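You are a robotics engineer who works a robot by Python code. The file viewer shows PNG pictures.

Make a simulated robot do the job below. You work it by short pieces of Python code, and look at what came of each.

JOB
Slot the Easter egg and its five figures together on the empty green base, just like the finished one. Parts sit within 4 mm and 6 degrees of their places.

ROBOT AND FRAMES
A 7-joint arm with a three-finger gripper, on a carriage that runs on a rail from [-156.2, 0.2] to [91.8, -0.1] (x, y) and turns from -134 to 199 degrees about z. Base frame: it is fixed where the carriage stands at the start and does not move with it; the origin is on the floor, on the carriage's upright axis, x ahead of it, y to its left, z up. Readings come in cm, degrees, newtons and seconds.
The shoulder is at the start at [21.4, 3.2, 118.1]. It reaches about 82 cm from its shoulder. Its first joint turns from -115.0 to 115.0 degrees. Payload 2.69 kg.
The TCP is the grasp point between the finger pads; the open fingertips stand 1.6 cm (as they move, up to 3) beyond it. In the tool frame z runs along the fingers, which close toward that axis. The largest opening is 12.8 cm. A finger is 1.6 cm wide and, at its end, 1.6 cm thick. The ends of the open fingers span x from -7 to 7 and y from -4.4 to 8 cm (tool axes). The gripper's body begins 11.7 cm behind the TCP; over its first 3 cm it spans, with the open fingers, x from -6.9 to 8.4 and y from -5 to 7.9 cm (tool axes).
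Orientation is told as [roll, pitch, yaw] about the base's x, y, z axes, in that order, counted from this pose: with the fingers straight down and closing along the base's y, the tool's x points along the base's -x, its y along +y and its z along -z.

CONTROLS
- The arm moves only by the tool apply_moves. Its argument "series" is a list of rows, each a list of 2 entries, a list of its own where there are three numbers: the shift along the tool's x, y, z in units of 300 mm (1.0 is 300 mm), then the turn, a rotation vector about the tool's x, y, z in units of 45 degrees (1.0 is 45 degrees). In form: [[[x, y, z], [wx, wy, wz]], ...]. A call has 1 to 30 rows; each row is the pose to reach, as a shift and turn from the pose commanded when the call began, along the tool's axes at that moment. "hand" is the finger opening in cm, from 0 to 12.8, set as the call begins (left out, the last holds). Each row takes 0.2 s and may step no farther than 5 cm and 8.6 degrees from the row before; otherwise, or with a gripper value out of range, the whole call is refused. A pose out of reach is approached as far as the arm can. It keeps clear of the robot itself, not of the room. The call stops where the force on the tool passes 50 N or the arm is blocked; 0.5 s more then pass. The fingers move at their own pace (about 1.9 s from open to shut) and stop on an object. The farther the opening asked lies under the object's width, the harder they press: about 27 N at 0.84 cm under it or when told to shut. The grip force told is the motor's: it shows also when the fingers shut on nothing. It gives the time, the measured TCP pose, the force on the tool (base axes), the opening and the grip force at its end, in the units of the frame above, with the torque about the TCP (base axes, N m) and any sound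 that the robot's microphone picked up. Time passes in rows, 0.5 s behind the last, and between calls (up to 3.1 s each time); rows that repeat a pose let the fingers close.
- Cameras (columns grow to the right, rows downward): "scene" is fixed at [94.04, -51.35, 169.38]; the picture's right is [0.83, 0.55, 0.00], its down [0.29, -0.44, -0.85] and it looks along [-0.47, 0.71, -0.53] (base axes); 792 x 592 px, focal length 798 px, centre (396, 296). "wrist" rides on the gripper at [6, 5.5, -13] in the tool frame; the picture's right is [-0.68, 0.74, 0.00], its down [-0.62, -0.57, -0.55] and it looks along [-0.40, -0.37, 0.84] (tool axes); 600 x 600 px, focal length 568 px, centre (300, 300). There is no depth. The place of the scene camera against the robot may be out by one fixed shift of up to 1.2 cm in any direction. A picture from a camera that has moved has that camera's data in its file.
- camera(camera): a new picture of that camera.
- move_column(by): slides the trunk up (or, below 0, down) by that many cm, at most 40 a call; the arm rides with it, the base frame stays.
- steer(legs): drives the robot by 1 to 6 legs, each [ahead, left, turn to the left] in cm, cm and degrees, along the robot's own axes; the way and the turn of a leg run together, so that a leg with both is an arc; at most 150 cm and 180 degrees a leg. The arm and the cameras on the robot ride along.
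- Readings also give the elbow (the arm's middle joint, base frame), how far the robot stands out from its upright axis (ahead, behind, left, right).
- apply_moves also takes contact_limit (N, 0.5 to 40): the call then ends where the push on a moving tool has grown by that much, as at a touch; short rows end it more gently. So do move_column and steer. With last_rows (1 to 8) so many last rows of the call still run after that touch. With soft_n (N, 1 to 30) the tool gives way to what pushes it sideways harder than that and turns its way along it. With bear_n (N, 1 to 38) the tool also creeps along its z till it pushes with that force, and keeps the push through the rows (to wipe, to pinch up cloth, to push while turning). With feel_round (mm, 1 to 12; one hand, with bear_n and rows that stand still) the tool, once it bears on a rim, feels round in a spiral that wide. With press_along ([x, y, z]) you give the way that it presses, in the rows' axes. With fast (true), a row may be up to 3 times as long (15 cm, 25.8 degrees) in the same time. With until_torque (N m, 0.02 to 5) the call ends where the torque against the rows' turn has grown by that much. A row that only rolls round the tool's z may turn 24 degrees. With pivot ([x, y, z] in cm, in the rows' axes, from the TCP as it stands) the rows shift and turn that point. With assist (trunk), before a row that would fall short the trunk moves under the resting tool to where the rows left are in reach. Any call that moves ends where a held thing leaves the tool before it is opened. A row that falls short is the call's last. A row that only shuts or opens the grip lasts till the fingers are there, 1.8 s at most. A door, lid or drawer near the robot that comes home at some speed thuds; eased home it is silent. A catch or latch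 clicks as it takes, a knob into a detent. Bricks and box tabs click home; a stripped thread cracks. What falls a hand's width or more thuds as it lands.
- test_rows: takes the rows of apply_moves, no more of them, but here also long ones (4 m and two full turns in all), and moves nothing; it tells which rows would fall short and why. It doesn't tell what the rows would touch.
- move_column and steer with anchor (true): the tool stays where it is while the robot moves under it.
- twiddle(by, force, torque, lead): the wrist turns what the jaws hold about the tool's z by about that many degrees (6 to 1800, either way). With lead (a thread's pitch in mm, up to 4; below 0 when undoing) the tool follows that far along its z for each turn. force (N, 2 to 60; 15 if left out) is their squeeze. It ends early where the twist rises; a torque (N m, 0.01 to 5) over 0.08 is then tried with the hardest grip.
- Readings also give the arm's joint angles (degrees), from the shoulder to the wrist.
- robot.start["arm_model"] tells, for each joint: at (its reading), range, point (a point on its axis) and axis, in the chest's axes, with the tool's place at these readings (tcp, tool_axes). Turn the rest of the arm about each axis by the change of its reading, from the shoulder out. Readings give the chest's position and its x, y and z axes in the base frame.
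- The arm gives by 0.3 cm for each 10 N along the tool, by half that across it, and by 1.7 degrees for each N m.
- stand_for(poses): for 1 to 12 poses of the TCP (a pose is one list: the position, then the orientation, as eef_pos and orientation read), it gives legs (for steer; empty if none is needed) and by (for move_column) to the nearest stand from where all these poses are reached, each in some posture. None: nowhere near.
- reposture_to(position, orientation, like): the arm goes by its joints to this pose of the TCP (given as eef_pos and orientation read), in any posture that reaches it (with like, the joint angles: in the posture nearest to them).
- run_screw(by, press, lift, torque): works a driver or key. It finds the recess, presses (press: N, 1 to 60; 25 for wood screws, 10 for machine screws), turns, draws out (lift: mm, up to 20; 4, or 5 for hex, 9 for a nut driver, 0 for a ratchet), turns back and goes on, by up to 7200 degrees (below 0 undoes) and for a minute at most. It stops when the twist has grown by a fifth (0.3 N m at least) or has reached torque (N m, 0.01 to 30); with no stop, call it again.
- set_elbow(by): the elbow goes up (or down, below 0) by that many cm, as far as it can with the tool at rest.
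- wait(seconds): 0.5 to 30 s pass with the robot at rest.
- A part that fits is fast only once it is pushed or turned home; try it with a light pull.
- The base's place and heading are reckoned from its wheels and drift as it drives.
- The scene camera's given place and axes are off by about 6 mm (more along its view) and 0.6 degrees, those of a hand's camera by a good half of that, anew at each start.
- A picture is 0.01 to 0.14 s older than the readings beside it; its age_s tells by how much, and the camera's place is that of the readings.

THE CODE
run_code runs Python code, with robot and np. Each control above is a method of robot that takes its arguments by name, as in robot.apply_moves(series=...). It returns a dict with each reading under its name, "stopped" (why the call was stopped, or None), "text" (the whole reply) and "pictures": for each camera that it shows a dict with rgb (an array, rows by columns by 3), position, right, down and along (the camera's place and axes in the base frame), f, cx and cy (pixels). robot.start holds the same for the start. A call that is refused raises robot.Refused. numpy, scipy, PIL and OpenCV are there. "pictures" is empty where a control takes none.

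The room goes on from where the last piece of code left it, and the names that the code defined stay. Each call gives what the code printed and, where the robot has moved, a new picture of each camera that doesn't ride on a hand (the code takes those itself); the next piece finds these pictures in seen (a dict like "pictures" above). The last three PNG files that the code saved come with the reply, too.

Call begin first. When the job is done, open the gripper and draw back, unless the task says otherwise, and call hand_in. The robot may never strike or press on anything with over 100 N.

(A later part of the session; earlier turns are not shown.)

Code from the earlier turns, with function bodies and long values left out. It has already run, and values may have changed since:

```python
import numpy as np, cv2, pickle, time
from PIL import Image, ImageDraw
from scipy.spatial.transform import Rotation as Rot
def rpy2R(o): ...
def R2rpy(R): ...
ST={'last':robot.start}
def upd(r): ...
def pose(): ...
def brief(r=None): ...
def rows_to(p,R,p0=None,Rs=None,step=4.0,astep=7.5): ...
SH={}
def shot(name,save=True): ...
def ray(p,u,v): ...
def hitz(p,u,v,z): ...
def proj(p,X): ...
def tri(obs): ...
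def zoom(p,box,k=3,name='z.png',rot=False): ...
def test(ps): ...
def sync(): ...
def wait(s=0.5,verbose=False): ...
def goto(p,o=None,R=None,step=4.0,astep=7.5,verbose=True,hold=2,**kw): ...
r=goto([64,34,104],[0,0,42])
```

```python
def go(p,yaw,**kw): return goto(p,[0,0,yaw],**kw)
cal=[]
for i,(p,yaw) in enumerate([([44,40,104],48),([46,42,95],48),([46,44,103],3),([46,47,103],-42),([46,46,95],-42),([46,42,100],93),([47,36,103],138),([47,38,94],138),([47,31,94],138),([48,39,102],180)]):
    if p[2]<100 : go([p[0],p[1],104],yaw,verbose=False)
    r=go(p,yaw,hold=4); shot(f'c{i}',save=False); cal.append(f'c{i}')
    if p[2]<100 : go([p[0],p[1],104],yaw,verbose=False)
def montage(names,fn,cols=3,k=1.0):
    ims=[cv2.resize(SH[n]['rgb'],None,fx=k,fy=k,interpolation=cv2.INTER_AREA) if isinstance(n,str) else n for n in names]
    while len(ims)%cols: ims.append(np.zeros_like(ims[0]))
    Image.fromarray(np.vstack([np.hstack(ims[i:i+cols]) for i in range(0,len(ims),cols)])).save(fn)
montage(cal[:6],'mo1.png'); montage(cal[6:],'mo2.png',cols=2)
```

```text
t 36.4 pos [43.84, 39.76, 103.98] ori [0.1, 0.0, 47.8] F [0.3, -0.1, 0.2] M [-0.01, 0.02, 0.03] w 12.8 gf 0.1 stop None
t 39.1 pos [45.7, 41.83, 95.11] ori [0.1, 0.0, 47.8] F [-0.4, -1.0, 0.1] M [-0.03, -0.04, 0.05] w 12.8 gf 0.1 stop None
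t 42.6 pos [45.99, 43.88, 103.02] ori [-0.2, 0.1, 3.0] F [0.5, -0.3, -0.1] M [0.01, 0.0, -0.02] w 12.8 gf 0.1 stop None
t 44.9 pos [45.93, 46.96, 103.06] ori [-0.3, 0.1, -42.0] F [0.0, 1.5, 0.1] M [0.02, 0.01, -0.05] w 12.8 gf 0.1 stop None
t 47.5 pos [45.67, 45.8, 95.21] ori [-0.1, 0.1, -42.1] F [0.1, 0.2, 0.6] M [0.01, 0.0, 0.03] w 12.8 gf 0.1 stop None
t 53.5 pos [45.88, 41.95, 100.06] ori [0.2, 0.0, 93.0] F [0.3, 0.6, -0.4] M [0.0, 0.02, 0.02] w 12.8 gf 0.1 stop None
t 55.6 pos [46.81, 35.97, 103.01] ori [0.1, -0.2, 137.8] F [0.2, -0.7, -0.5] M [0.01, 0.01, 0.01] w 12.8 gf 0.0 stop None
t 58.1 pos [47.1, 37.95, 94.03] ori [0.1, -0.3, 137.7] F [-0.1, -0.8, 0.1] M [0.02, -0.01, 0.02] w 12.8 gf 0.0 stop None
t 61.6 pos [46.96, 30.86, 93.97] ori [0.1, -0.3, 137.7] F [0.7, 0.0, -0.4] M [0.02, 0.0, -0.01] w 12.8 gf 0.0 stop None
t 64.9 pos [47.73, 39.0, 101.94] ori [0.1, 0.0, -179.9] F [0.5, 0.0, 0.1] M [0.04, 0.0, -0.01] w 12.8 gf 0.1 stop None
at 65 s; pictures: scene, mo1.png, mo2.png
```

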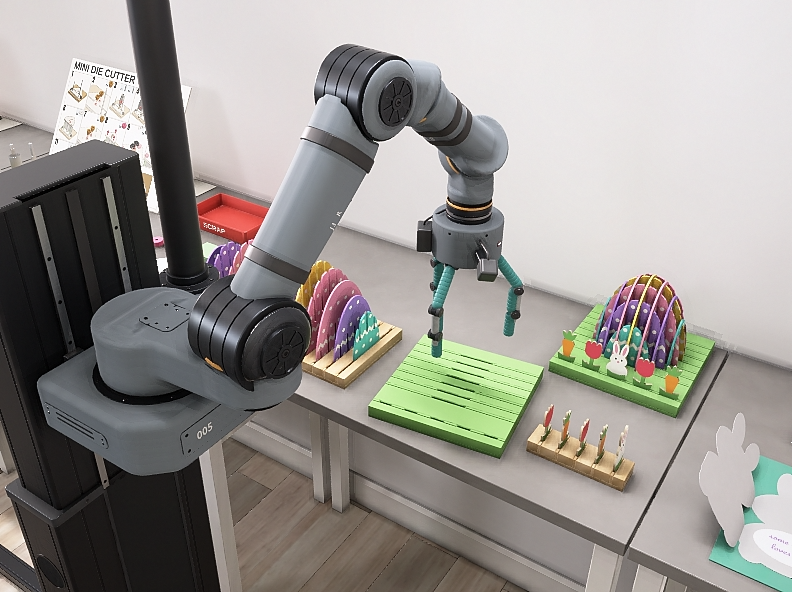

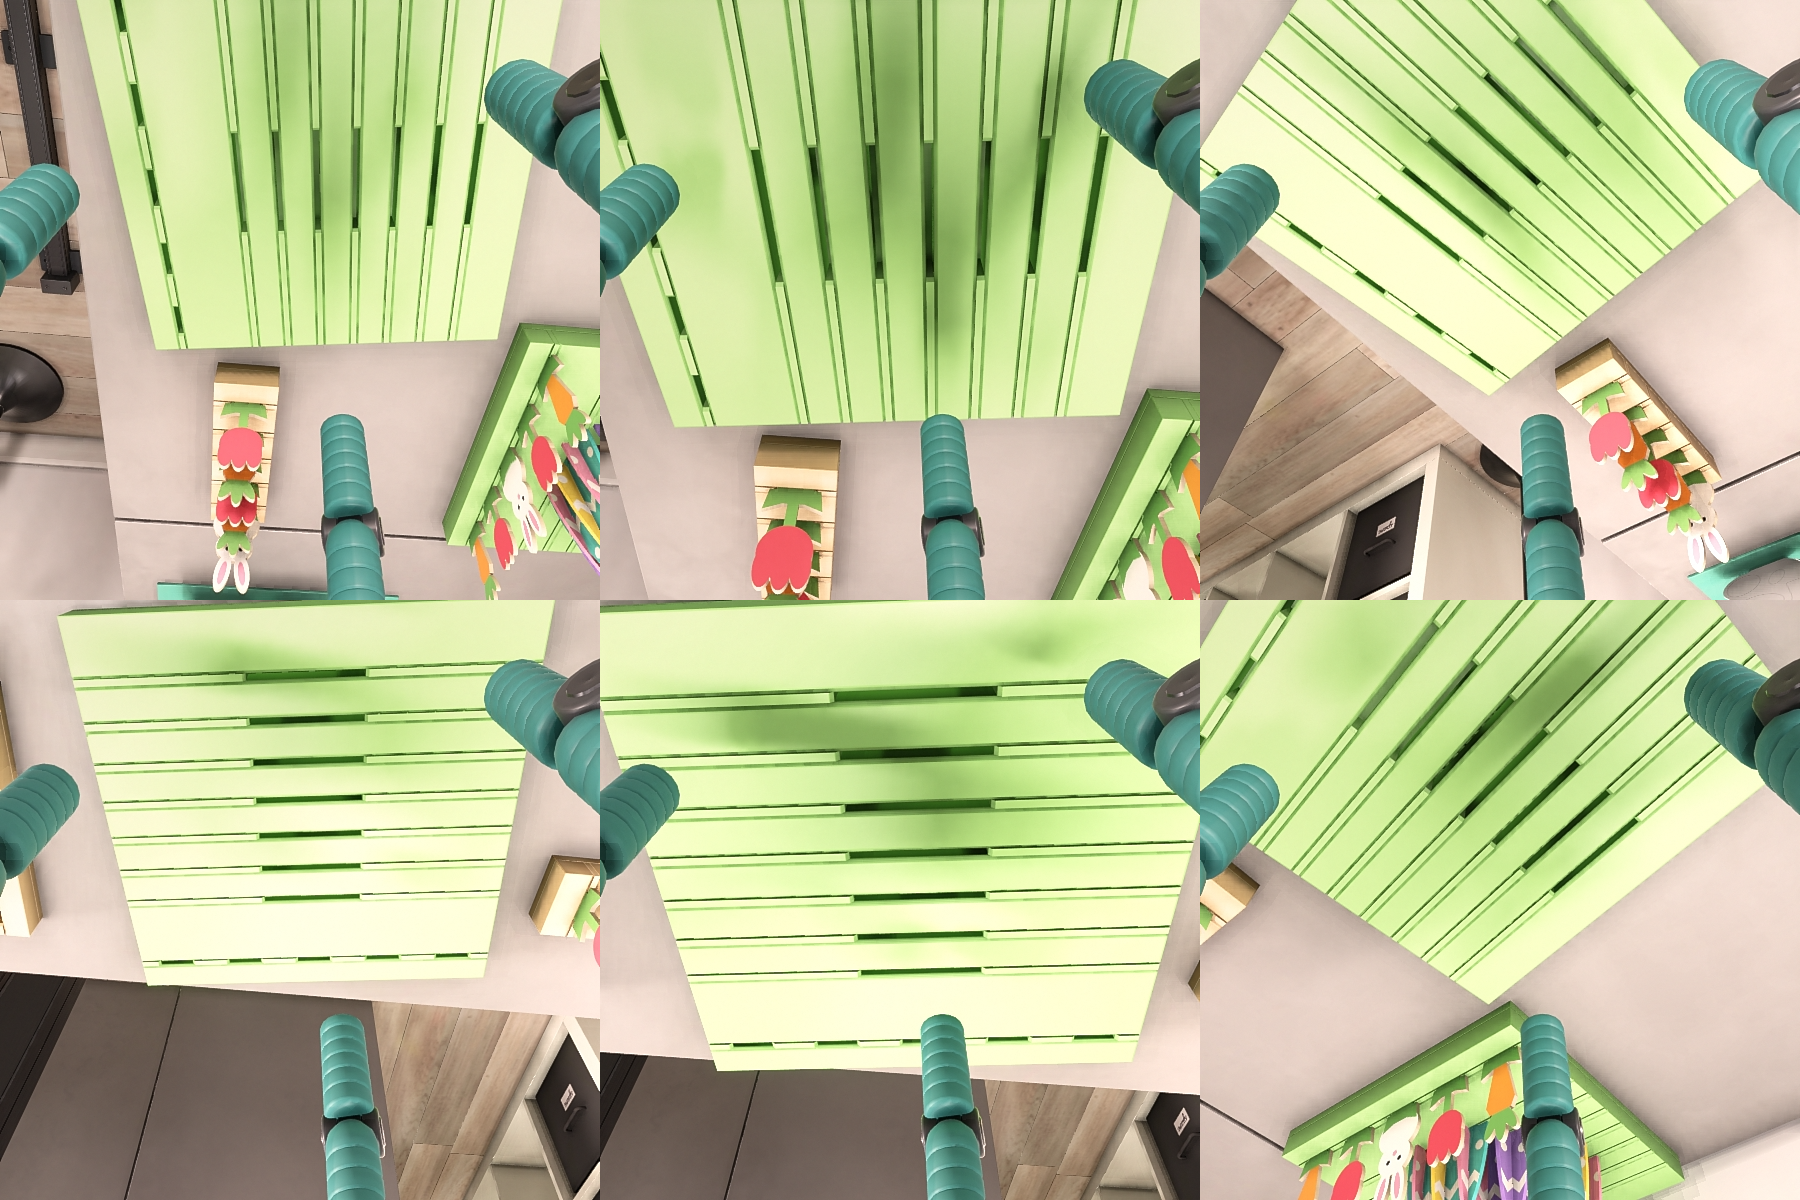

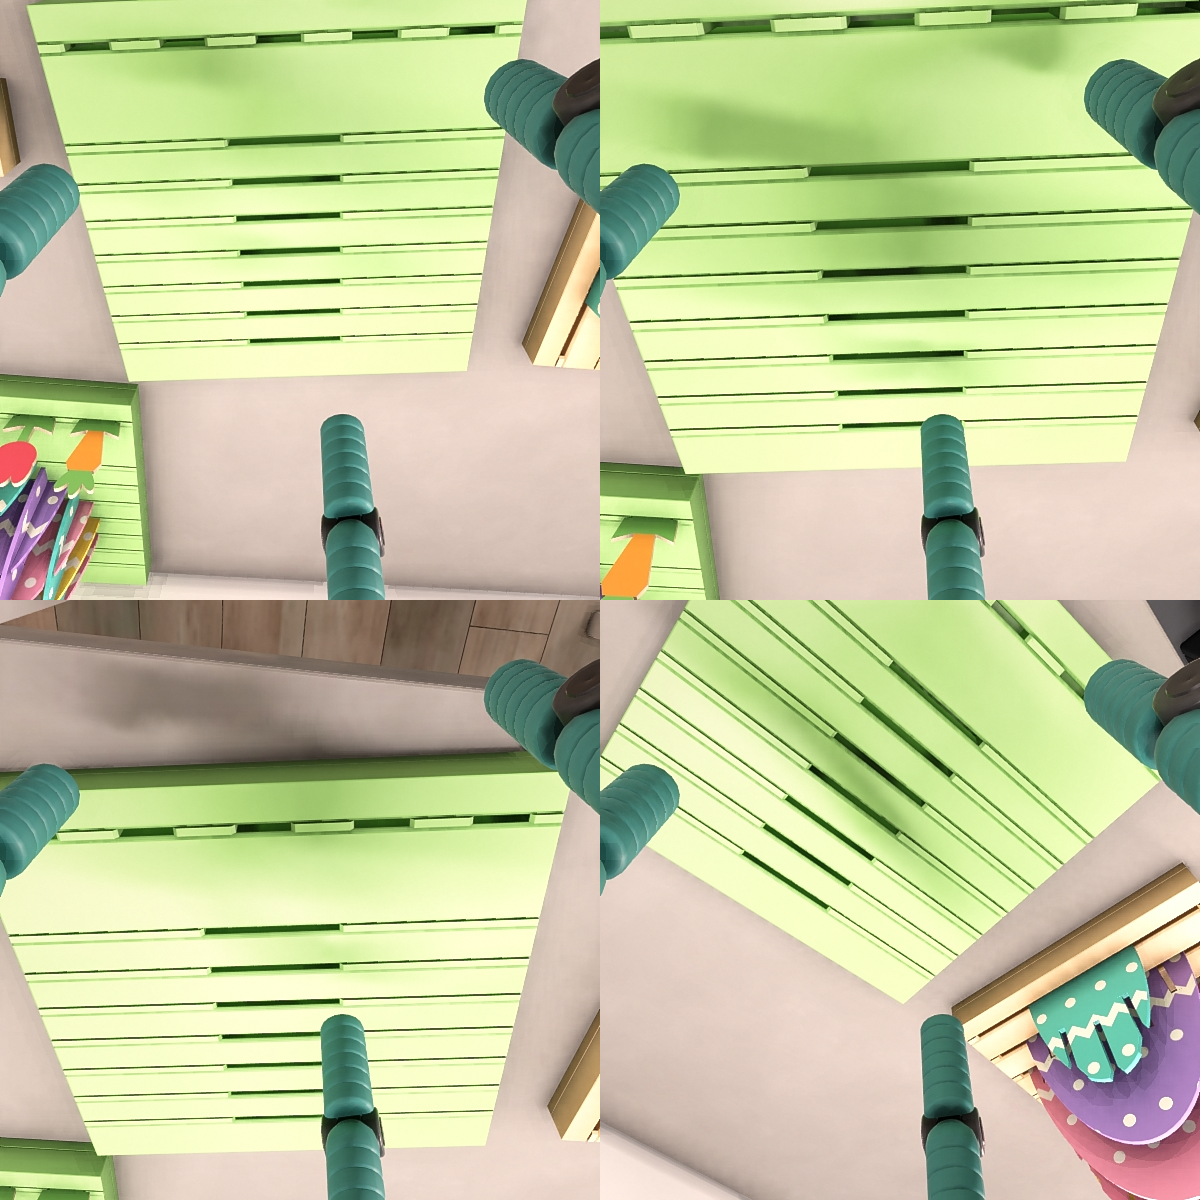

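```python
zoom(SH['c1'],(200,90,440,330),5,'z1.png')
zoom(SH['c8'],(150,170,400,420),5,'z2.png')
def rect(p,O,ex,ey,xr,yr,s=40):
    xs=np.arange(xr[0],xr[1],1/s); ys=np.arange(yr[1],yr[0],-1/s)
    X=np.asarray(O)+xs[None,:,None]*np.asarray(ex)+ys[:,None,None]*np.asarray(ey)
    uv=proj(p,X).astype(np.float32)
    return cv2.remap(p['rgb'],uv[...,0],uv[...,1],cv2.INTER_CUBIC)
montage([rect(SH[n],[46,41,87.3],[1,0,0],[0,1,0],(-14,14),(-14,14),s=16) for n in cal],'mo1.png',cols=4)
for n in cal:
    p=SH[n]; print(n,p['position'],p['R'].T@(p['position']-p['tcp']),p['R'].T@p['along'],p['R'].T@p['right'])
```

```text
c0 [ 35.62  39.04 116.75] [  6.055   5.628 -12.76 ] [-0.405 -0.372  0.835] [-0.676  0.736  0.   ]
c1 [ 37.65  41.21 107.97] [  5.867   5.569 -12.85 ] [-0.405 -0.371  0.836] [-0.676  0.737 -0.   ]
c2 [ 39.58  49.17 115.85] [  6.147   5.573 -12.839] [-0.405 -0.37   0.836] [-0.676  0.737 -0.001]
c3 [ 45.16  55.14 115.91] [  6.068   5.496 -12.868] [-0.405 -0.373  0.835] [-0.678  0.735 -0.   ]
c4 [ 44.88  54.08 108.09] [  6.16    5.591 -12.879] [-0.404 -0.371  0.836] [-0.675  0.737  0.001]
c5 [ 40.78  35.77 112.83] [  5.905   5.461 -12.751] [-0.404 -0.371  0.836] [-0.675  0.738  0.001]
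c6 [ 47.54  28.04 115.69] [  5.823   5.406 -12.691] [-0.403 -0.371  0.837] [-0.677  0.736 -0.   ]
c7 [ 47.78  29.92 106.75] [  5.841   5.504 -12.741] [-0.402 -0.371  0.837] [-0.677  0.736  0.002]
c8 [ 47.67  22.9  106.79] [  5.815   5.432 -12.841] [-0.404 -0.372  0.836] [-0.676  0.737  0.001]
c9 [ 53.77  33.6  114.82] [  6.031   5.433 -12.871] [-0.406 -0.37   0.836] [-0.677  0.736 -0.003]
at 65 s; pictures: z1.png, z2.png, mo1.png
```

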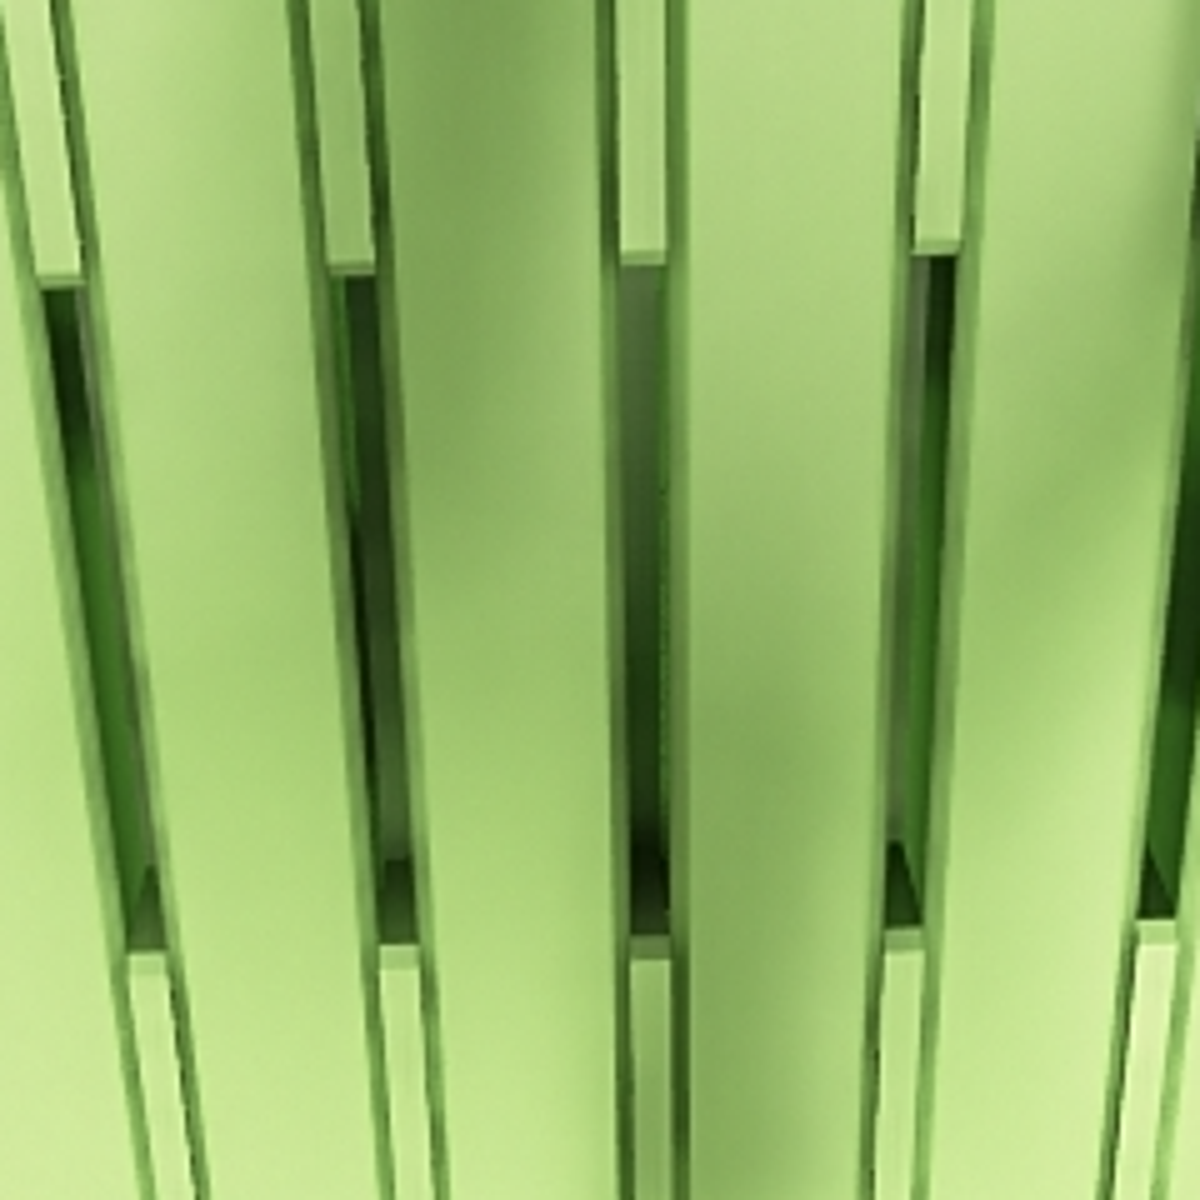

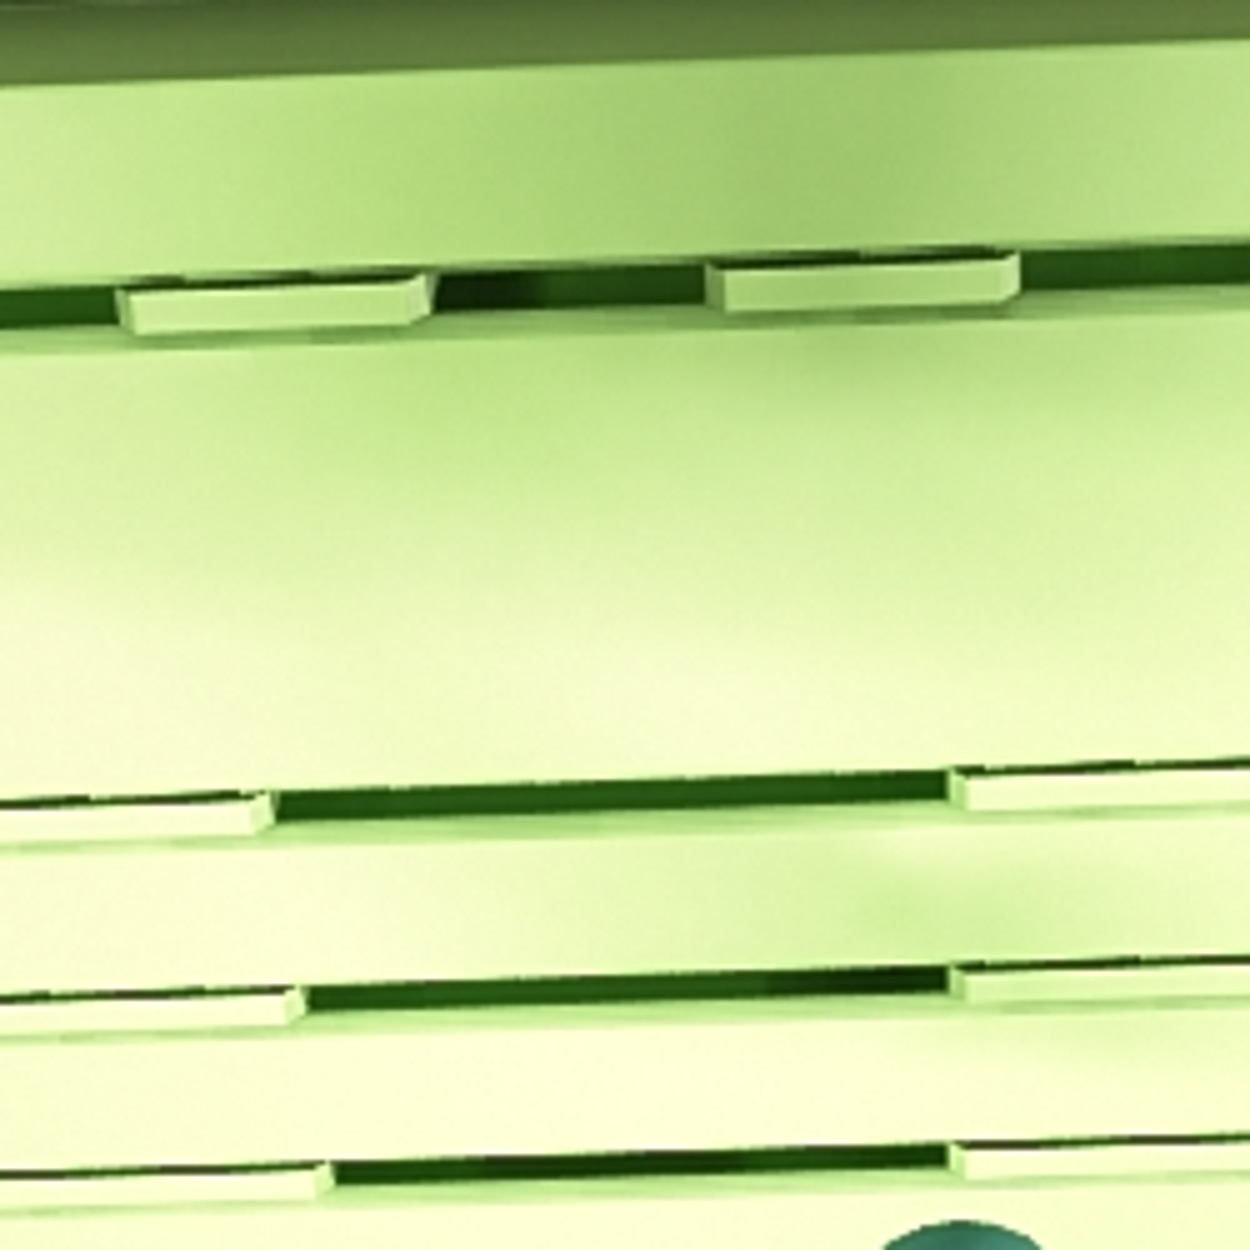

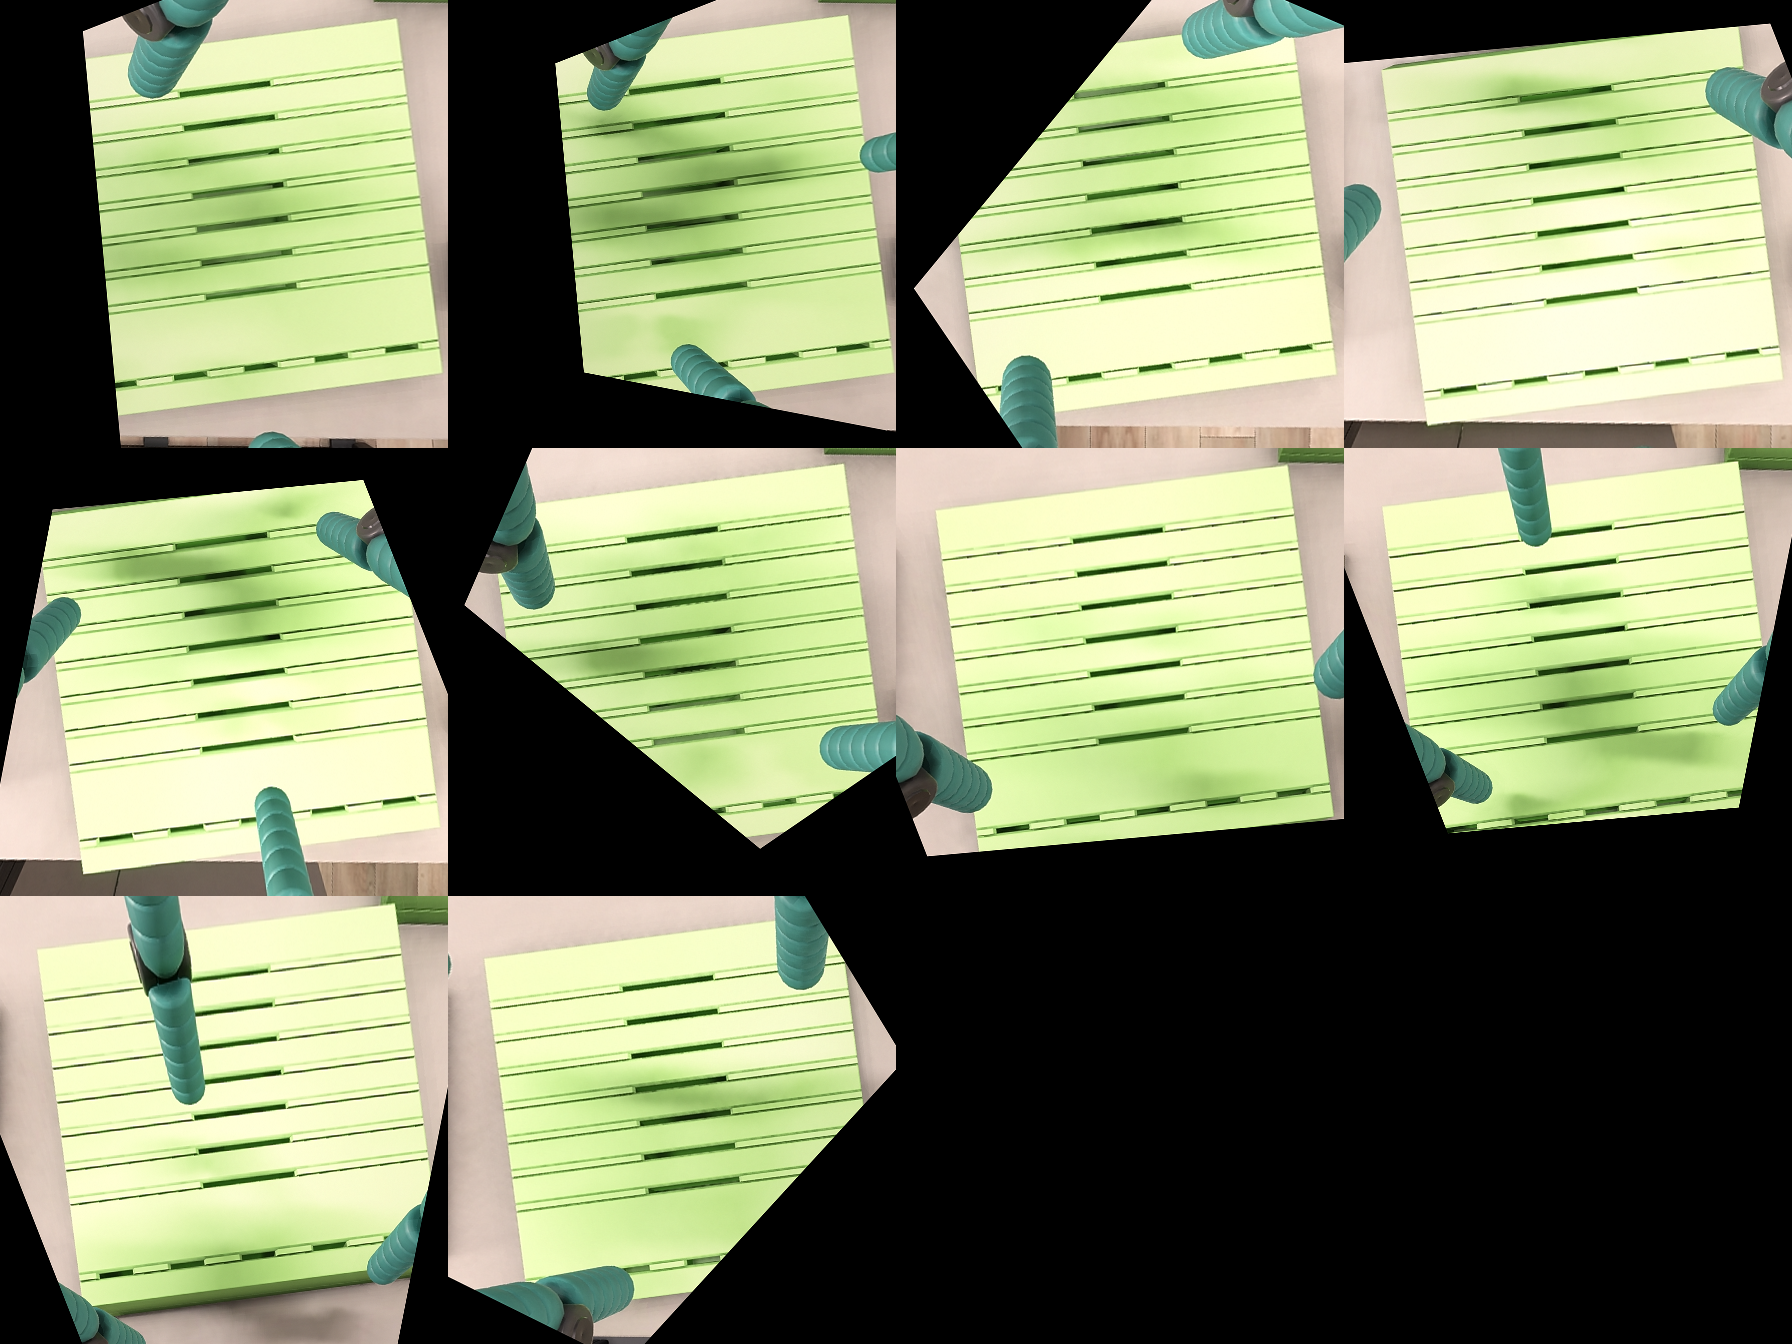

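```python
from scipy.optimize import least_squares
from scipy.ndimage import map_coordinates, gaussian_filter, gaussian_filter1d
def camR(p): 
    M=np.stack([p['right'],p['down'],p['along']],1); U,_,Vt=np.linalg.svd(M); return U@Vt
def mkcam(p,pos,Rc,f=None):
    q=dict(p); q['position']=np.array(pos); q['right'],q['down'],q['along']=Rc[:,0],Rc[:,1],Rc[:,2]
    if f: q['f']=f
    return q
def he(p,h):  # camera-frame correction
    Rc=camR(p); return mkcam(p,p['position']+Rc@h[:3],Rc@Rot.from_rotvec(h[3:6],degrees=True).as_matrix())
def Rz(a): return Rot.from_euler('z',a,degrees=True).as_matrix()
def b2w(b,X): return np.asarray(X,float)@Rz(b[3]).T+np.asarray(b[:3])
def w2b(b,X): return (np.asarray(X,float)-np.asarray(b[:3]))@Rz(b[3])
def fingermask(p):
    im=p['rgb'].astype(int); m=((im[...,2]>im[...,0]+15)&(im[...,1]>im[...,0]+15)).astype(np.uint8)
    return cv2.dilate(cv2.morphologyEx(m,cv2.MORPH_OPEN,np.ones((3,3))),np.ones((15,15)))>0
def search(ch,uv,n,rng,thr,mask=None):
    # strongest rising edge along n
    ts=np.arange(-rng-1,rng+1.01,0.25); t=np.stack([-n[:,1],n[:,0]],1)
    prof=0
    for o in (-1,0,1):
        P=uv[:,None,:]+ts[None,:,None]*n[:,None,:]+o*t[:,None,:]
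        prof=prof+map_coordinates(ch,[P[...,1],P[...,0]],order=1,mode='nearest')/3
    g=gaussian_filter1d(prof,2.5,axis=1,order=1,mode='nearest')*4
    g2=g[:,4:-4]; i=g2.argmax(1)+4; k=np.arange(len(uv))
    a,b_,c=g[k,i-1],g[k,i],g[k,i+1]; den=a-2*b_+c; off=np.where(den<-1e-9,0.5*(a-c)/np.minimum(den,-1e-9),0).clip(-1,1)
    d=ts[i]+off*0.25; Q=uv+d[:,None]*n
    ok=(b_>thr)&(i>4)&(i<len(ts)-5)&(Q>4).all(1)&(Q<595).all(1)&(uv>4).all(1)&(uv<595).all(1)
    if mask is not None: ok&=~mask[Q[:,1].clip(0,599).astype(int),Q[:,0].clip(0,599).astype(int)]
    return Q,ok
def chans(p):
    im=p['rgb'].astype(float)
    return {'green':im[...,1]-0.5*im[...,0]-0.5*im[...,2],'lum':im@[.3,.59,.11]}
# dims: W(half), yb, yf, pitch, Lh (slot half length)
def model_pts(d,stage):
    W,yb,yf,pit,Lh,wf,wc=d[:7]; P=[];N=[];K=[]
    s=np.linspace(0.02,0.98,40)
    for t in s:
        for q,n in [([-W,yf+(yb-yf)*t,0],[1,0,0]),([W,yf+(yb-yf)*t,0],[-1,0,0]),([-W+2*W*t,yb,0],[0,-1,0]),([-W+2*W*t,yf,0],[0,1,0])]:
            P.append(q);N.append(n);K.append(0)
    for k in range(-3,4):
        for sg in(-1,1):
            for rep in range(2):
                P.append([sg*Lh,k*pit,-d[7]]);N.append([sg,0,0]);K.append(1)
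    if stage>0:
        for k in range(-3,4):
            for x in np.r_[np.linspace(-10.5,-3.5,8),np.linspace(3.5,10.5,8)]:
                for sg in(-1,1):
                    P.append([x,k*pit+sg*wf,0]);N.append([0,-sg,0]);K.append(2)
                    P.append([x,k*pit+sg*wc,0]);N.append([0,sg,0]);K.append(3)
    return np.array(P,float),np.array(N,float),np.array(K)
def detect(p,b,d,stage,rng,mask=None):
    P,N,K=model_pts(d,stage); X=b2w(b,P); Nw=N@Rz(b[3]).T; Tw=np.cross(Nw,[0,0,1])
    uv=proj(p,X); t=proj(p,X+0.1*Tw)-uv; t/=np.linalg.norm(t,axis=1)[:,None]; n=np.stack([-t[:,1],t[:,0]],1)
    n*=np.sign(((proj(p,X+0.1*Nw)-uv)*n).sum(1))[:,None]
    ch=chans(p); m=fingermask(p) if mask is None else mask
    Q=np.zeros_like(uv); ok=np.zeros(len(uv),bool); facing=((p['position']-X)*Nw).sum(1)
    for k,c,r,thr in[(0,'green',rng,4),(1,'lum',rng,12),(2,'lum',min(rng,1.5),5),(3,'lum',min(rng,1.5),5)]:
        i=K==k
        if i.any(): Q[i],ok[i]=search(ch[c],uv[i],n[i],r,thr,m)
    ok&=~((K==0)&(facing<0.5))
    ok&=((X-p['position'])@p['along']>3)
    return Q,n,ok,K
B=np.array([46.7,43.3,87.5,7.4]); D=np.array([11.0,9.1,-12.9,2.15,2.8,0.185,0.34,0.15]); H=np.zeros(6)
def joint(H,B,D,stage,rng,camf):
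    det={n:detect(camf(SH[n],H),B,D,stage,rng) for n in cal}
    def res(x):
        P,_,_=model_pts(x[10:],stage); X=b2w(x[6:10],P); o=[]
        for n in cal:
            Q,nn,ok,K=det[n]; o.append((((proj(camf(SH[n],x[:6]),X)-Q)*nn).sum(1))[ok])
        o.append((x[15:18]-[0.185,0.34,0.15])*20)
        return np.concatenate(o)
    r=least_squares(res,np.r_[H,B,D],loss='soft_l1',f_scale=1.0)
    return r.x[:6],r.x[6:10],r.x[10:],r.fun
for rng in(14,10,6,6):
    H,B,D,e=joint(H,B,D,0,rng,he); print(H,B,D,len(e),np.sqrt((e**2).mean()),np.median(abs(e)))
```

```text
[ 0.012  2.074 -3.689 -0.501  0.075 -0.207] [46.627 43.408 92.169  7.677] [ 10.999   8.926 -13.022   1.962   2.815   0.185   0.34    0.104] 1034 3.356194538431408 0.5744043889333623
[-0.018  4.587 -7.342 -0.314  0.143 -0.328] [44.743 57.188 96.578  7.802] [ 10.985  -5.002 -26.964   3.413   2.824   0.185   0.34    0.136] 1000 0.9876346939831082 0.6605959406416275
[-0.102  5.    -7.906 -0.233  0.303 -0.391] [ 28.024 177.41   97.238   7.904] [  10.992 -126.375 -148.35    19.364    2.754    0.185    0.34     0.15 ] 907 1.0032398800344735 0.6749778098982827
[-0.105  4.836 -7.648 -0.222  0.308 -0.391] [ 24.342 204.002  96.928   7.901] [  10.994 -153.221 -175.197   19.364    2.754    0.185    0.34     0.15 ] 897 1.0045995976483877 0.6752800498287561
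at 65 s; pictures: none, as the robot has not moved
```

```python
B=np.array([46.63,43.4,87.5,7.67]); D=np.array([11.0,8.95,-13.05,2.15,2.8,0.185,0.34,0.15]); H=np.zeros(6)
def joint(H,B,D,stage,rng,camf):
    det={n:detect(camf(SH[n],H),B,D,stage,rng) for n in cal}
    def res(x):
        P,_,_=model_pts(x[10:],stage); X=b2w(x[6:10],P); o=[]
        for n in cal:
            Q,nn,ok,K=det[n]; o.append((((proj(camf(SH[n],x[:6]),X)-Q)*nn).sum(1))[ok])
        o.append((x[15:18]-[0.185,0.34,0.15])*20); o.append([(x[:3]@[0,-0.548,0.836])*100])
        if stage==0: o.append([(x[11]-D[1])*100,(x[13]-D[3])*100])
        return np.concatenate(o)
    r=least_squares(res,np.r_[H,B,D],loss='soft_l1',f_scale=1.0)
    return r.x[:6],r.x[6:10],r.x[10:],r.fun
for rng in(14,10,6,6):
    H,B,D,e=joint(H,B,D,0,rng,he); print(H,B,D,len(e),np.sqrt((e**2).mean()),np.median(abs(e)))
Rb=Rz(B[3])
ims=[rect(he(SH[n],H),B[:3],Rb[:,0],Rb[:,1],(-12,12),(-14,10),s=40) for n in('c0','c6')]
montage(ims,'mo1.png',cols=2)
```

```text
[-0.025 -0.217 -0.142 -0.435  0.14  -0.234] [46.618 43.367 87.943  7.742] [ 10.993   8.95  -12.988   2.15    2.819   0.185   0.34    0.112] 1027 3.4302240034786418 0.6252346084965179
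[-0.08  -0.159 -0.104 -0.284  0.261 -0.397] [46.604 43.35  87.916  7.91 ] [ 10.986   8.95  -13.006   2.15    2.817   0.185   0.34    0.051] 1020 1.0830710414607803 0.625242367922106
[-0.041 -0.162 -0.107 -0.289  0.187 -0.36 ] [46.607 43.352 87.916  7.858] [ 10.987   8.95  -13.008   2.15    2.809   0.185   0.34    0.045] 1017 1.0713470528731197 0.601377706214147
[-0.041 -0.162 -0.107 -0.29   0.187 -0.361] [46.607 43.352 87.916  7.858] [ 10.987   8.95  -13.008   2.15    2.809   0.185   0.34    0.045] 1017 1.0702982239341778 0.6022370802571201
at 65 s; pictures: mo1.png
```

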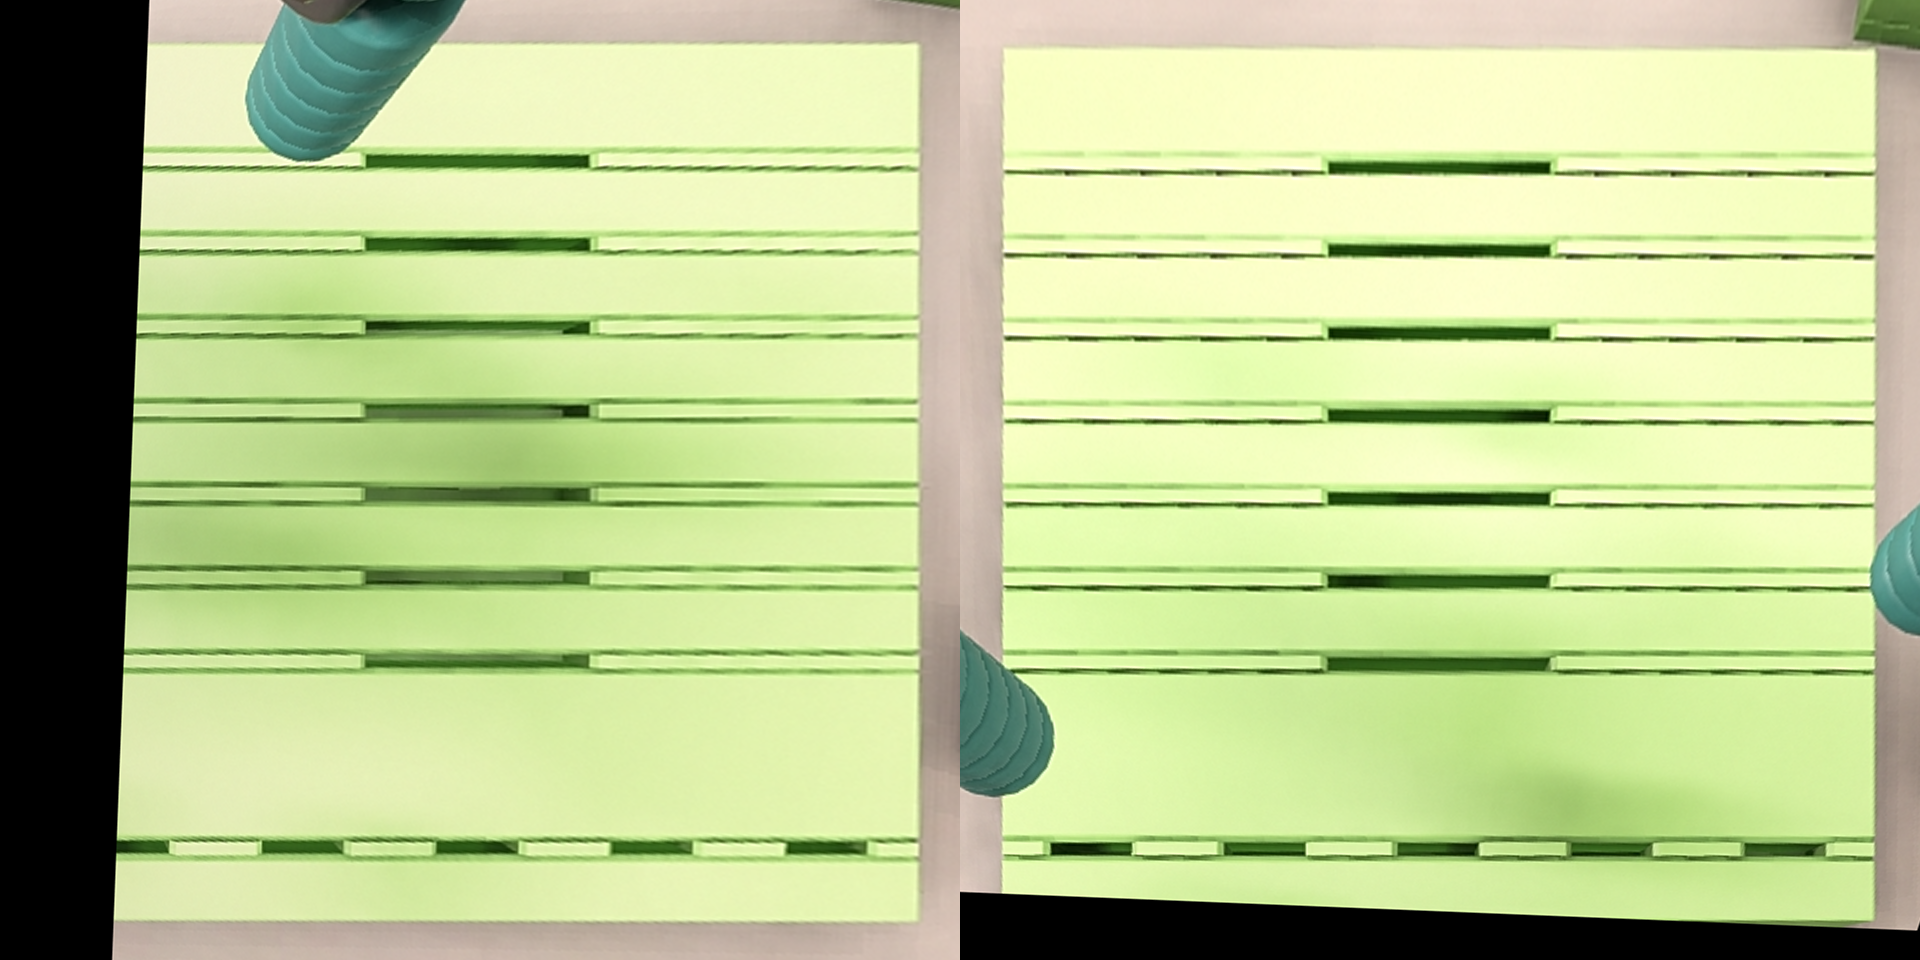

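```python
B[:3]=b2w(B,[0,-0.27,0]); D=np.array([11,9.2,-12.8,2.1,2.82,0.17,0.29,0.1])
def fitcam(p,B,D,rngs=(6,3,2),prior=0.3):
    q=p
    for j,rng in enumerate(rngs):
        stage=0 if j==0 else 1
        Q,nn,ok,K=detect(q,B,D,stage,rng); X=b2w(B,model_pts(D,stage)[0])
        r=least_squares(lambda h:np.r_[(((proj(he(q,h),X)-Q)*nn).sum(1))[ok],h*prior],np.zeros(6),loss='soft_l1',f_scale=0.5)
        q=he(q,r.x)
    e=r.fun[:-6]
    return q,e,K[ok]
FC={}
for n in cal:
    p=he(SH[n],H); q,e,K=fitcam(p,B,D); FC[n]=q
    print(n,len(e),[round(float(np.median(e[K==k])),2) for k in range(4)],round(float(np.median(abs(e))),2),'dpos',q['position']-p['position'],'drot',Rot.from_matrix(camR(q)@camR(p).T).as_rotvec(degrees=True),'in tool',p['R'].T@(q['position']-p['tcp']))
```

```text
c0 497 [0.13, -0.01, -0.15, -0.29] 0.2 dpos [ 0.135 -0.055  0.099] drot [0.035 0.232 0.067] in tool [  6.176   5.593 -12.859]
c1 421 [0.15, 0.01, -0.14, -0.49] 0.25 dpos [ 0.003 -0.112  0.05 ] drot [-0.049  0.136 -0.027] in tool [  6.118   5.593 -12.9  ]
c2 488 [0.2, -0.04, -0.06, -0.25] 0.19 dpos [ 0.04  -0.157  0.074] drot [ 0.132  0.044 -0.031] in tool [  6.286   5.515 -12.912]
c3 560 [0.27, -0.02, -0.08, -0.18] 0.19 dpos [-0.029 -0.04  -0.044] drot [ 0.027 -0.023  0.088] in tool [  6.233   5.55  -12.824]
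c4 501 [0.37, 0.1, -0.03, -0.2] 0.24 dpos [ 0.019 -0.102  0.025] drot [-0.005 -0.052 -0.04 ] in tool [  6.248   5.629 -12.904]
c5 445 [0.26, -0.14, -0.11, -0.33] 0.25 dpos [ 0.004 -0.05   0.162] drot [-0.113  0.148  0.021] in tool [  6.125   5.561 -12.913]
c6 577 [0.28, 0.18, -0.11, -0.15] 0.17 dpos [ 0.066 -0.128  0.211] drot [0.09  0.018 0.087] in tool [  6.128   5.559 -12.903]
c7 504 [0.34, 0.0, -0.04, -0.2] 0.22 dpos [ 0.021 -0.068  0.105] drot [0.089 0.063 0.122] in tool [  6.072   5.641 -12.847]
c8 528 [0.22, 0.14, -0.05, -0.24] 0.2 dpos [ 0.039 -0.029  0.018] drot [-0.064  0.031  0.044] in tool [  6.034   5.528 -12.86 ]
c9 520 [0.2, -0.03, -0.1, -0.21] 0.16 dpos [-0.058 -0.046  0.117] drot [ 0.027 -0.154  0.012] in tool [  6.143   5.58  -12.987]
at 65 s; pictures: none, as the robot has not moved
```

```python
D=np.array([11,9.2,-12.8,2.1,2.82,0.165,0.28,0.1])
Rc0=np.array([[-0.6757,0.7372,0],[-0.6166,-0.5652,-0.548],[-0.404,-0.3703,0.8364]]).T
U,_,Vt=np.linalg.svd(Rc0); Rc0=U@Vt; tc0=np.array([6,5.5,-12.85])
def hetcp(p,h):
    return he(mkcam(p,p['tcp']+p['R']@tc0,p['R']@Rc0),h)
for n in cal: FC[n]=fitcam(FC[n],B,D,(2,2,2))[0]
Pb=np.array([[0,0,0],[6,0,0],[-6,0,0],[0,6,0],[0,-6,0]],float)
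for nm,cf in(('cam',he),('tcp',hetcp)):
    def res(x):
        o=[]
        for n in cal:
            q=FC[n]; Xc=(b2w(B,Pb)-q['position'])@camR(q)
            p=cf(SH[n],x[:6]); o.append((Xc@camR(p).T+p['position']-b2w(x[6:],Pb)).ravel())
        return np.r_[np.concatenate(o),(x[:3]@[0,-0.548,0.836])*10,x[3:6]*0.01]
    r=least_squares(res,np.r_[H,B]); print(nm,r.x,np.sqrt((r.fun**2).mean()))
    print(r.fun[:-4].reshape(len(cal),5,3)[:,0].T)
    ST['H'+nm]=r.x
```

```text
cam [-0.011 -0.144 -0.094 -0.233  0.113 -0.312 46.647 43.153 87.834  7.742] 0.051862060797248574
[[-0.019  0.043 -0.024 -0.01  -0.031  0.058 -0.028  0.025 -0.007 -0.008]
 [-0.05   0.068  0.031 -0.04   0.033  0.026  0.011 -0.025 -0.016 -0.038]
 [ 0.014  0.047  0.021  0.12   0.044 -0.058 -0.167 -0.058  0.067 -0.03 ]]
tcp [ 0.031 -0.097 -0.064 -0.188  0.007 -0.484 46.695 43.056 87.852  7.879] 0.03666135101584975
[[ 0.009 -0.025  0.042 -0.008 -0.013  0.003 -0.015  0.043 -0.007 -0.03 ]
 [-0.02   0.005  0.015  0.057 -0.056  0.038 -0.034  0.026 -0.078  0.045]
 [ 0.035  0.007 -0.004  0.04  -0.03   0.012 -0.031  0.037  0.019 -0.085]]
at 65 s; pictures: none, as the robot has not moved
```

```python
HT=ST['Htcp'][:6]; B=ST['Htcp'][6:].copy()
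def cam(n): return hetcp(SH[n] if isinstance(n,str) else n,HT)
def hand(w,n=None,verbose=True):
    n=n or int(np.clip(abs(w-ST['last']['grip_width'])/12.8*10+3,3,14))
    r=upd(robot.apply_moves(series=[[[0,0,0],[0,0,0]]]*n,hand=w))
    if verbose: brief(r)
    return r
go([46,40,100],90)
for w in(4,2.5,1.6,1.0,0):
    hand(w); shot(f'h{w}',False)
montage(['h4','h2.5','h1.6','h1.0','h0'],'mo1.png')
hand(1.6)
s_=robot.camera(camera='scene')['pictures']['scene']
zoom(s_,(400,230,540,410),6,'z1.png')
```

```text
t 67.7 pos [45.83, 40.0, 100.15] ori [0.2, 0.1, 89.9] F [0.5, 0.7, -0.3] M [0.0, 0.01, -0.01] w 12.8 gf 0.0 stop None
t 70.9 pos [45.76, 39.94, 100.02] ori [0.2, 0.1, 89.9] F [-0.5, 0.1, 0.3] M [0.0, -0.01, -0.02] w 3.93 gf 0.0 stop None
t 72.3 pos [45.76, 39.94, 100.02] ori [0.2, 0.1, 89.9] F [-0.6, -0.5, 0.2] M [-0.01, 0.0, 0.0] w 2.46 gf 0.1 stop None
t 73.3 pos [45.75, 39.94, 100.02] ori [0.2, 0.1, 89.9] F [0.3, -0.5, 0.4] M [-0.01, 0.02, 0.0] w 1.54 gf 0.0 stop None
t 74.9 pos [45.75, 39.94, 100.02] ori [0.2, 0.1, 89.9] F [-0.1, -0.9, 0.0] M [0.01, -0.02, -0.01] w 1.0 gf 0.0 stop None
t 75.9 pos [45.75, 39.94, 100.02] ori [0.2, 0.1, 89.9] F [0.0, -0.2, 0.4] M [-0.02, 0.02, 0.01] w 0.24 gf 27.2 stop None
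t 77.3 pos [45.76, 39.94, 100.02] ori [0.2, 0.1, 89.9] F [0.0, 0.1, -0.1] M [0.02, 0.0, 0.01] w 1.64 gf 0.1 stop None
at 77 s; pictures: scene, mo1.png, z1.png
```

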